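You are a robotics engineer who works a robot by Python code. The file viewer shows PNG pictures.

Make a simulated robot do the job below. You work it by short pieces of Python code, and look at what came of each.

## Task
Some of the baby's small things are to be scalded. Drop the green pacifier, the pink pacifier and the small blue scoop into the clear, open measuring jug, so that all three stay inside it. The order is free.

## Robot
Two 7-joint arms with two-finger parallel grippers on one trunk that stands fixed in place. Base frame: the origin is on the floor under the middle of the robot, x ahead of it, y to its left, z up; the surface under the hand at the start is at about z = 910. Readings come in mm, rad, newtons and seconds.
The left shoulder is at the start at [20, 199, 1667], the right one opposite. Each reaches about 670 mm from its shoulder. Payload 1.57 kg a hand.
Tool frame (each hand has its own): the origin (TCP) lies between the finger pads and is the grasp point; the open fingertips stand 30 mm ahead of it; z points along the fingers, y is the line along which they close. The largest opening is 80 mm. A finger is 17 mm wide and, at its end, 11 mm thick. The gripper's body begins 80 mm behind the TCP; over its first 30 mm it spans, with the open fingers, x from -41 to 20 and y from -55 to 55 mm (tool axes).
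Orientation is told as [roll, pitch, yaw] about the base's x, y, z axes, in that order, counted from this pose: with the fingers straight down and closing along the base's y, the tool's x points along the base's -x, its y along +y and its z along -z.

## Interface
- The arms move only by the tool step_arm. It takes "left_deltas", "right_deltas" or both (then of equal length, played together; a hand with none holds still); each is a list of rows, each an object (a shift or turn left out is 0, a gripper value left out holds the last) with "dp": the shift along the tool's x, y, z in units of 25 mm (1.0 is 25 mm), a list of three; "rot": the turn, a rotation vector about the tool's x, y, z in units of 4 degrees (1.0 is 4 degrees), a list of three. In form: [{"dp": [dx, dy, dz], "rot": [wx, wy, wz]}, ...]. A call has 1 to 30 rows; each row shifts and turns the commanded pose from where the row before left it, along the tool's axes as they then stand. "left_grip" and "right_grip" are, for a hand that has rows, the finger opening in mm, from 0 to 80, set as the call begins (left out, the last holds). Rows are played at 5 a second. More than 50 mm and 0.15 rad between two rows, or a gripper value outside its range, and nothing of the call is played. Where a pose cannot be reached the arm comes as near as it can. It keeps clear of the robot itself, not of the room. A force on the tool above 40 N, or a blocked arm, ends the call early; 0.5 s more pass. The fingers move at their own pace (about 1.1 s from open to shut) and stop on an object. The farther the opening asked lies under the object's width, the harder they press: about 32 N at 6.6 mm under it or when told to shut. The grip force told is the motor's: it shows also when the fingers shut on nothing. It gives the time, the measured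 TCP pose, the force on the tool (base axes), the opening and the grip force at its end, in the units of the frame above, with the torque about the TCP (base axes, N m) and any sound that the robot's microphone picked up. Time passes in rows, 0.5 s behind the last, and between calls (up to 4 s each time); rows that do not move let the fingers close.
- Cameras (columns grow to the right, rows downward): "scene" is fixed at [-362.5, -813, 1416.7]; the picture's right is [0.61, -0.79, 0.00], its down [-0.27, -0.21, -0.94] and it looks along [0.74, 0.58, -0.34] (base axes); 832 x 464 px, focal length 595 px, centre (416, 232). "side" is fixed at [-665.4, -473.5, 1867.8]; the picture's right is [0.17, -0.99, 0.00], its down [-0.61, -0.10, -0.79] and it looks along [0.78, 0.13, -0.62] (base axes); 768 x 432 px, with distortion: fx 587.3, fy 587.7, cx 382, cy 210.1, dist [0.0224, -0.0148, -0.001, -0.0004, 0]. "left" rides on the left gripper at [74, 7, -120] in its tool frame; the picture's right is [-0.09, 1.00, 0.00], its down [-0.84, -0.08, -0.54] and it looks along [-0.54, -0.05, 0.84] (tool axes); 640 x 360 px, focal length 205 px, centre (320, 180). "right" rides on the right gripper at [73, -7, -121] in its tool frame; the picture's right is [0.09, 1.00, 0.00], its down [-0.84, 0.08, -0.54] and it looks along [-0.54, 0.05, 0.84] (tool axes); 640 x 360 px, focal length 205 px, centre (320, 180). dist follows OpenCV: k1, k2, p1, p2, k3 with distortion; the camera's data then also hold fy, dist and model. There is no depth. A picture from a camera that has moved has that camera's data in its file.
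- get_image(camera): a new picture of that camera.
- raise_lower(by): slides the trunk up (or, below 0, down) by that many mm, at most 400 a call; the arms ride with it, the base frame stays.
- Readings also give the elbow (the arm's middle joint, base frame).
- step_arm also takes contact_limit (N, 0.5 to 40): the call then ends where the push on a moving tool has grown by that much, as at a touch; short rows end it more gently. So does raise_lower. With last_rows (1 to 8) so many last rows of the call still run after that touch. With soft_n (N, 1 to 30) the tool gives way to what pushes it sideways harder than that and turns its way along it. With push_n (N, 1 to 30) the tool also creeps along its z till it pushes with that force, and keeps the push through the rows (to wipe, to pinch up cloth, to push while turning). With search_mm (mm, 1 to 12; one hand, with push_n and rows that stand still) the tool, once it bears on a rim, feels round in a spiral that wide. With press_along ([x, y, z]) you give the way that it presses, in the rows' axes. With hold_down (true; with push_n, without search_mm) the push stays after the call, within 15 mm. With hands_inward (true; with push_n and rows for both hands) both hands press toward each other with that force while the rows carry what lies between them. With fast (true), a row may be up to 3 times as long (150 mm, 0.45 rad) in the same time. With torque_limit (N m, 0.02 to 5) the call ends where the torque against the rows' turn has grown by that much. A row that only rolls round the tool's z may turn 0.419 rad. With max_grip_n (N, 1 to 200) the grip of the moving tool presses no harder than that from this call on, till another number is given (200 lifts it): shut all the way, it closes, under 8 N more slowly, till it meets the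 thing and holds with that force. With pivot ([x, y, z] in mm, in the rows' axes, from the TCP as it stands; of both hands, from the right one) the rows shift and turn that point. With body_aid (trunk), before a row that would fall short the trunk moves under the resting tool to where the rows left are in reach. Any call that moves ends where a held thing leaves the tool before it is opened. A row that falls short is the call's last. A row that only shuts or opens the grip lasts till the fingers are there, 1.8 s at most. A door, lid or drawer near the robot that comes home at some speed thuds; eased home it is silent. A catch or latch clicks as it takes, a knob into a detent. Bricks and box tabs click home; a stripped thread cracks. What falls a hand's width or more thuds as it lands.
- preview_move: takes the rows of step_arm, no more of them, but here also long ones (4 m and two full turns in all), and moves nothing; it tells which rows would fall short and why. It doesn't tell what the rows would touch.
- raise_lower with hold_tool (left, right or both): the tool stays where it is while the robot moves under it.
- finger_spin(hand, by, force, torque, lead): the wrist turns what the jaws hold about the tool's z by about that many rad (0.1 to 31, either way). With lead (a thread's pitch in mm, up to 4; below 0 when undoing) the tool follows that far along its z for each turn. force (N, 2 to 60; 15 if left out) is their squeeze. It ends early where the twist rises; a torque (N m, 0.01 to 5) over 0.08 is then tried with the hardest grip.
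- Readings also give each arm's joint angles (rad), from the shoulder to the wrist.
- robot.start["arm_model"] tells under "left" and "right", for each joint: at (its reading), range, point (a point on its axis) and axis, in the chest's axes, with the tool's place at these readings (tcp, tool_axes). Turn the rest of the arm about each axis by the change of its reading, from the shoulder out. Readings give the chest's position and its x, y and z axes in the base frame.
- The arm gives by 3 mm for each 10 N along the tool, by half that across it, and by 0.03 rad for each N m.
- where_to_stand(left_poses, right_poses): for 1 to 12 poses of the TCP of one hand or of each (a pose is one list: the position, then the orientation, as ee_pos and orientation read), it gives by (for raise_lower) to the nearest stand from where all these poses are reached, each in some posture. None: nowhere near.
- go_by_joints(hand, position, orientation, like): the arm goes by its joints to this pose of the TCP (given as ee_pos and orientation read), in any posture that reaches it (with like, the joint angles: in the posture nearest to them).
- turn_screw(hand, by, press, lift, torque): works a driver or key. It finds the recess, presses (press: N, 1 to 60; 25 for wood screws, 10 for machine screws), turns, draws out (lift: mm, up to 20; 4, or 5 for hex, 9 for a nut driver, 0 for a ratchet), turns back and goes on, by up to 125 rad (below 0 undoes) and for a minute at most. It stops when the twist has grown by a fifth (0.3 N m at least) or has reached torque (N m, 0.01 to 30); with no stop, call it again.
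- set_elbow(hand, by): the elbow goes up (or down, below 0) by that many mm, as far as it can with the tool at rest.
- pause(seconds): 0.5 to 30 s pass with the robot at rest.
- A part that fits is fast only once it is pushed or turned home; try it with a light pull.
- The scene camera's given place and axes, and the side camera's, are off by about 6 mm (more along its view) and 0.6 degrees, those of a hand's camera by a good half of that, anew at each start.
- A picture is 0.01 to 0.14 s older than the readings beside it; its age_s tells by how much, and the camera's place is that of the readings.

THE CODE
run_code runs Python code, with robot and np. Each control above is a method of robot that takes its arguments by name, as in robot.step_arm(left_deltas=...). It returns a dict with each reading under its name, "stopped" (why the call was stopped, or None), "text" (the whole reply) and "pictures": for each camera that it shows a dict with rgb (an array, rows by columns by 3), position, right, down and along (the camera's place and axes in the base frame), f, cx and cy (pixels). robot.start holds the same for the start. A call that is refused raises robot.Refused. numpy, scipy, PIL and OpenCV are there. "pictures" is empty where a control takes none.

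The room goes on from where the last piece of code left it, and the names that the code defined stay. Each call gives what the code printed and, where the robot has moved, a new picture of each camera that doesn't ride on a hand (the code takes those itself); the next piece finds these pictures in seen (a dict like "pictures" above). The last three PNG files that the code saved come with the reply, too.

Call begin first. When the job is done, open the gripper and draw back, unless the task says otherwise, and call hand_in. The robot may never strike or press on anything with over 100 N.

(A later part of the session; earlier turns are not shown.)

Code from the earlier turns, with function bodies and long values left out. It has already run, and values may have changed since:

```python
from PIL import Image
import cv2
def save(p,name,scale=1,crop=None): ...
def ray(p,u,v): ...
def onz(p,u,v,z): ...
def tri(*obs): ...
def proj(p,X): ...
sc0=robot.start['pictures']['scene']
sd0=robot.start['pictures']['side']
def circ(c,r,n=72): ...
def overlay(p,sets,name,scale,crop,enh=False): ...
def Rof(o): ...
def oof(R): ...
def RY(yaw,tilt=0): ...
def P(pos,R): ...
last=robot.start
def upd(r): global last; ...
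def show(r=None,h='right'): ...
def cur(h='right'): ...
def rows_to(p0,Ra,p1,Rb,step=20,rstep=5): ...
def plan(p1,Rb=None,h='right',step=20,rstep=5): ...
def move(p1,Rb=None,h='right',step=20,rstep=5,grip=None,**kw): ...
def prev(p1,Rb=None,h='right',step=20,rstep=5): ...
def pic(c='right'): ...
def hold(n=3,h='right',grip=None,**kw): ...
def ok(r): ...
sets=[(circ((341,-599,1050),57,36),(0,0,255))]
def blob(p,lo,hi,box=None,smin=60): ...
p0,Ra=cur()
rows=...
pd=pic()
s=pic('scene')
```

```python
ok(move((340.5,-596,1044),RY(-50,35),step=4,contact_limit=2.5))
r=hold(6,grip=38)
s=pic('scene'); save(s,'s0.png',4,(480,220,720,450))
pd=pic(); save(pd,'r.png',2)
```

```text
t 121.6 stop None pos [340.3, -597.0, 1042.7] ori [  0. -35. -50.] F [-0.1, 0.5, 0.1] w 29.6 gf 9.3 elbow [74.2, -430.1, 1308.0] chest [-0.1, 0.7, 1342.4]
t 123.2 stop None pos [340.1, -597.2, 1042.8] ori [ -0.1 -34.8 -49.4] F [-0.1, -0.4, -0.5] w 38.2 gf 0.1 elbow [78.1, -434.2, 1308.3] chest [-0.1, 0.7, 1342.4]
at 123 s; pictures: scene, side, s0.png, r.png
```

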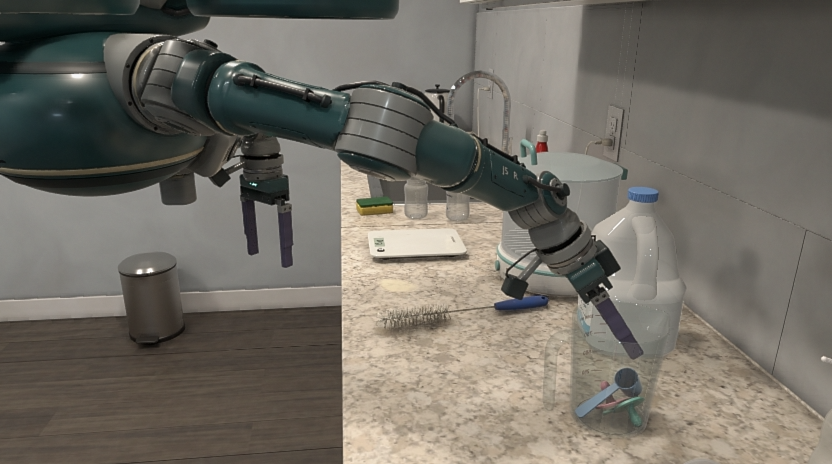

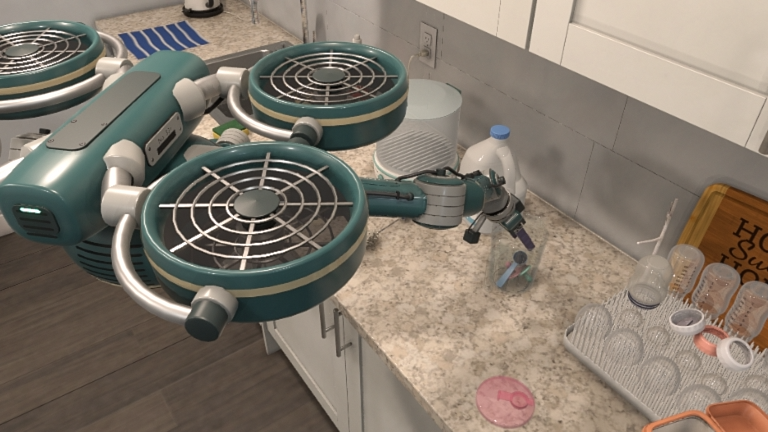

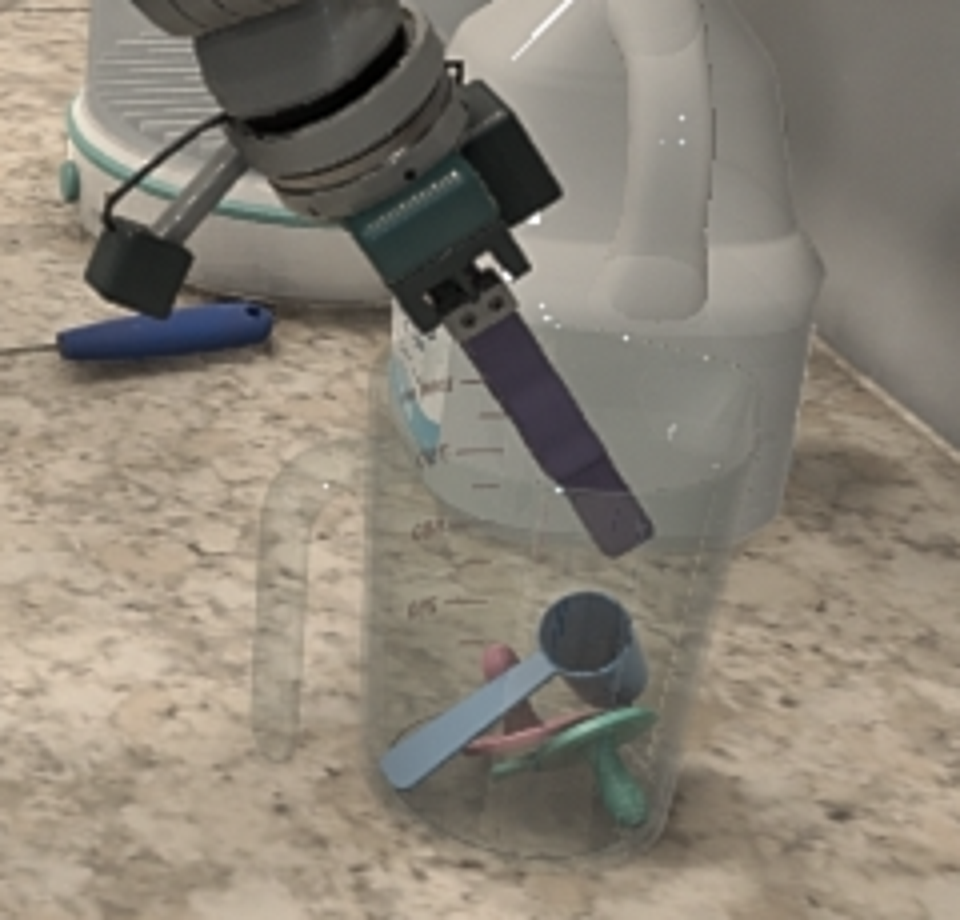

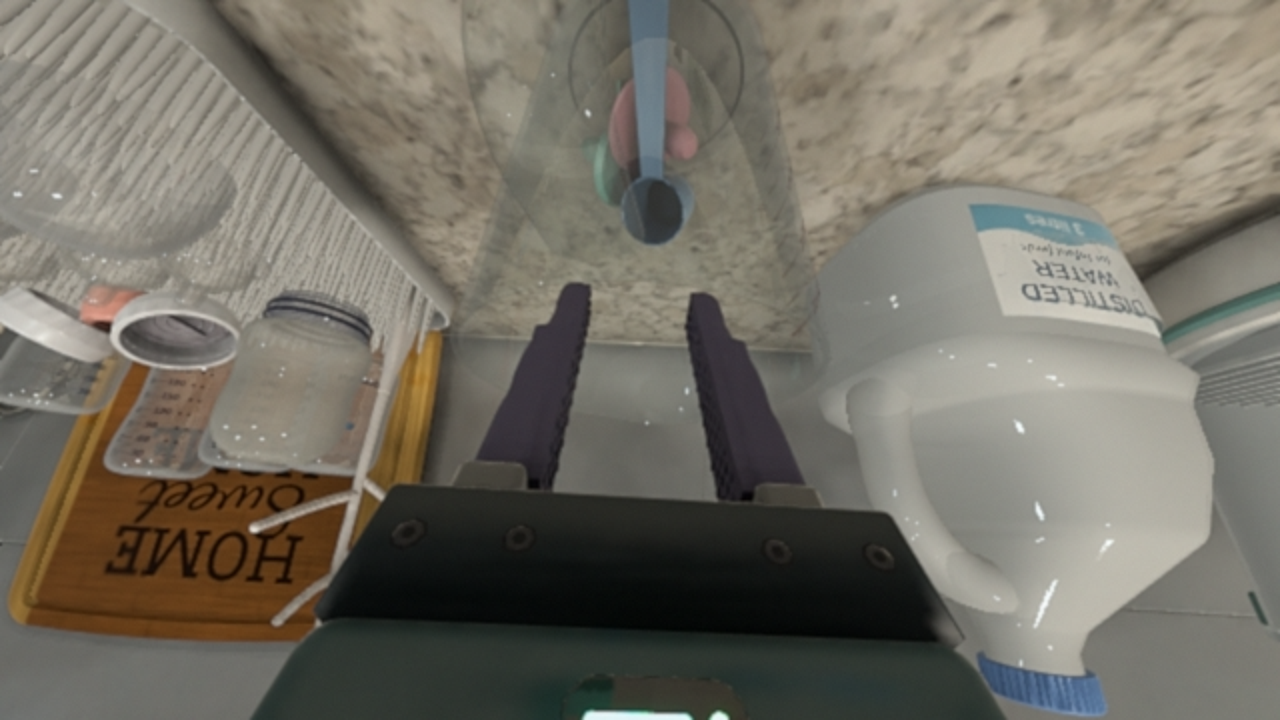

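```python
ok(move((336,-592,1120),RY(-50,35),step=10))
ok(move((285,-505,1125),RY(-50,28),step=10,rstep=2))
ok(move((260,-410,1065),RY(-40,0),step=10,rstep=2.5,grip=80))
r=upd(robot.raise_lower(by=220)); show()
r=upd(robot.pause(seconds=2)); show()
s=pic('scene'); save(s,'s.png',4,(480,220,720,450))
sd=pic('side')
Image.fromarray(np.vstack([cv2.absdiff(s['rgb'],sc0['rgb'])[:,:768],cv2.absdiff(sd['rgb'],sd0['rgb'])])).point(lambda v:min(255,v*3)).save('d.png')
pd=pic(); save(pd,'r.png',2)
```

```text
t 125.1 stop None pos [335.7, -591.8, 1119.7] ori [ -0.1 -34.8 -50. ] F [-0.2, 0.0, 0.5] w 38.2 gf 0.0 elbow [49.5, -439.9, 1337.2] chest [-0.1, 0.7, 1342.4]
t 127.8 stop None pos [285.5, -506.4, 1124.9] ori [  0.2 -28.4 -50.4] F [-0.1, -0.6, 0.3] w 38.2 gf 0.2 elbow [2.5, -439.3, 1351.0] chest [0.2, 0.9, 1336.4]
t 130.7 stop None pos [260.6, -408.4, 1064.8] ori [  0.2  -0.2 -39.9] F [0.0, -0.2, 0.6] w 79.7 gf 0.2 elbow [46.4, -439.7, 1329.1] chest [0.2, 0.9, 1336.4]
t 131.9 stop the arm was blocked (arm near the robot's body); the commanded pose is now the measured one pos [260.4, -408.6, 1089.3] ori [  0.3  -0.2 -40. ] F [1.3, -0.1, 0.4] w 79.7 gf 0.1 elbow [43.9, -437.7, 1353.7] chest [0.6, -1.1, 1362.2]
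t 133.9 stop None pos [260.2, -408.3, 1088.8] ori [  0.3  -0.2 -40. ] F [0.0, 0.4, 0.1] w 79.7 gf 0.1 elbow [45.7, -437.1, 1356.7] chest [0.5, -1.0, 1362.7]
at 134 s; pictures: scene, side, s.png, d.png, r.png
```

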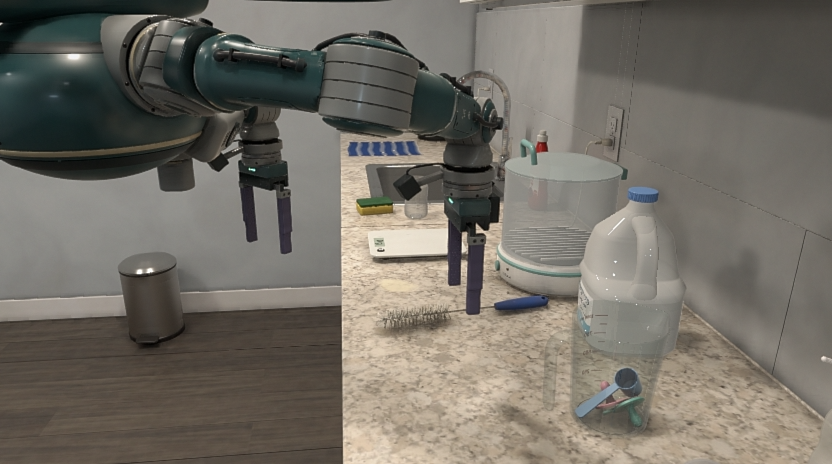

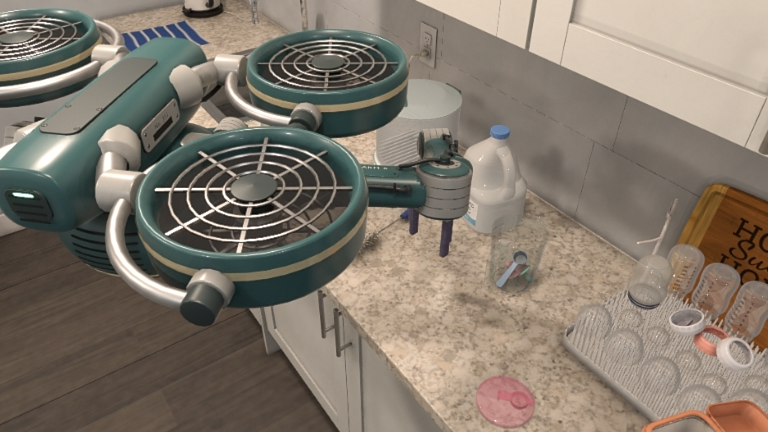

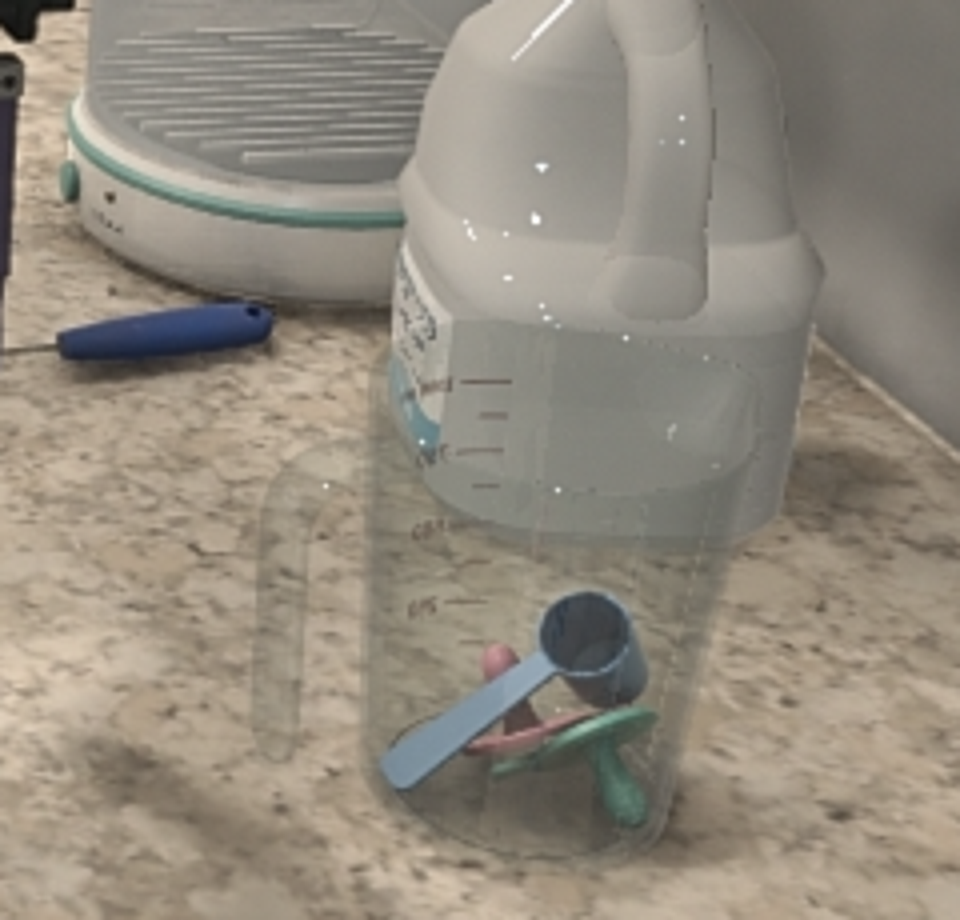

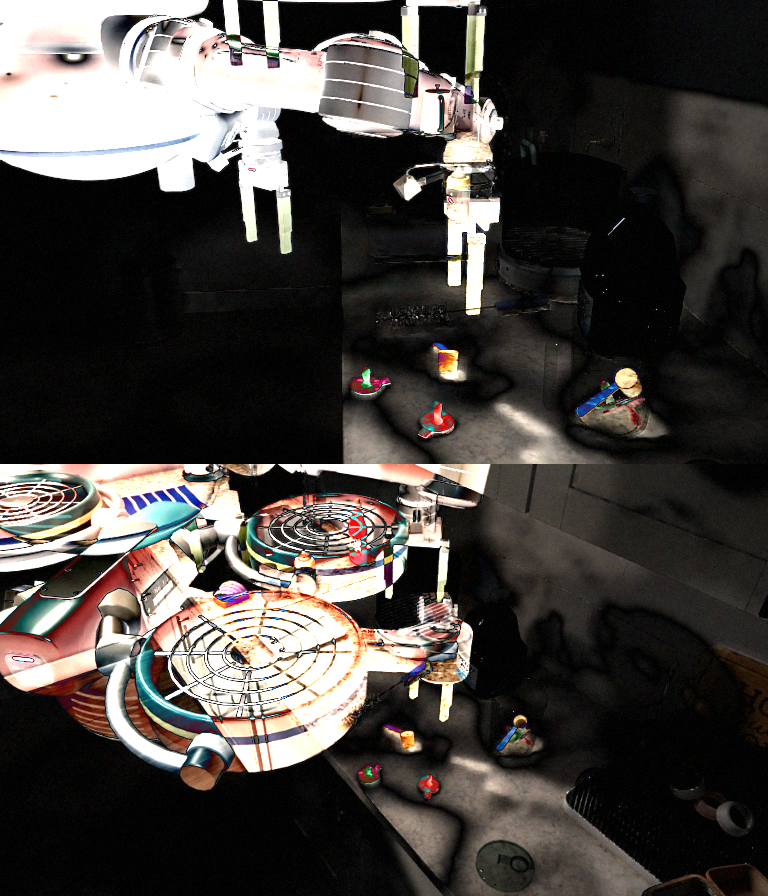

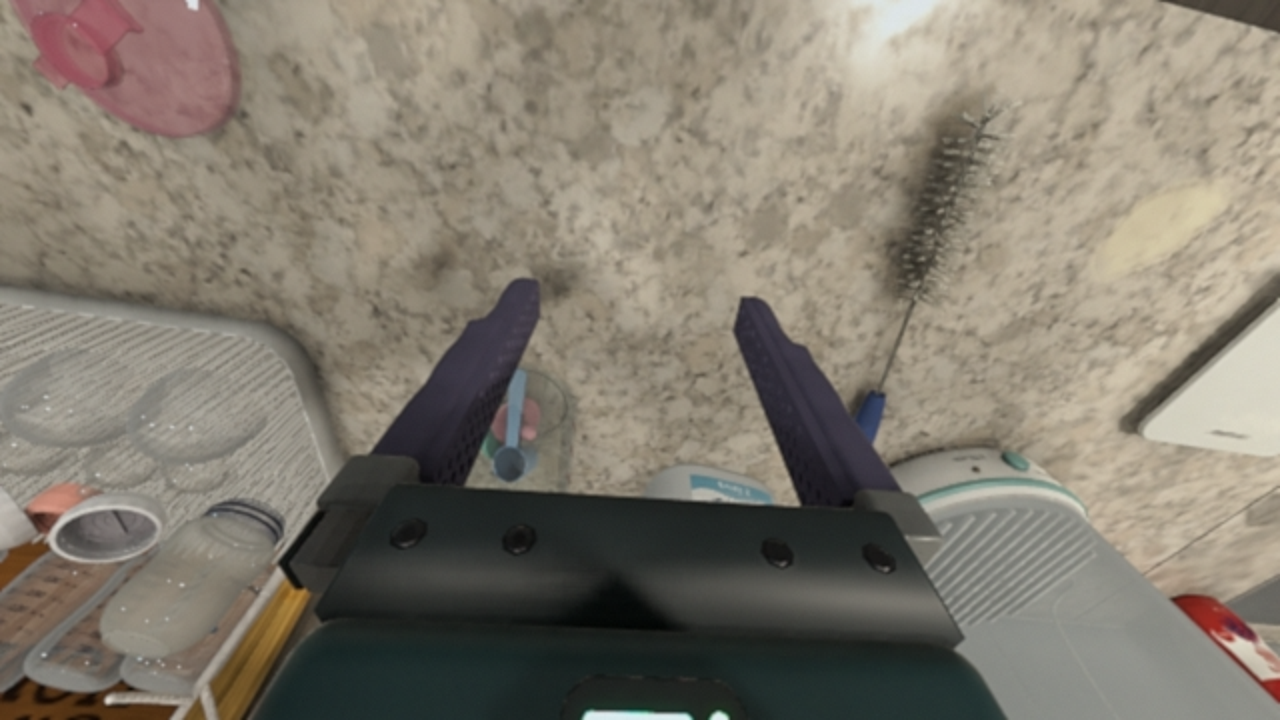

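Request:
hand_in()

```text
Handed in.
```

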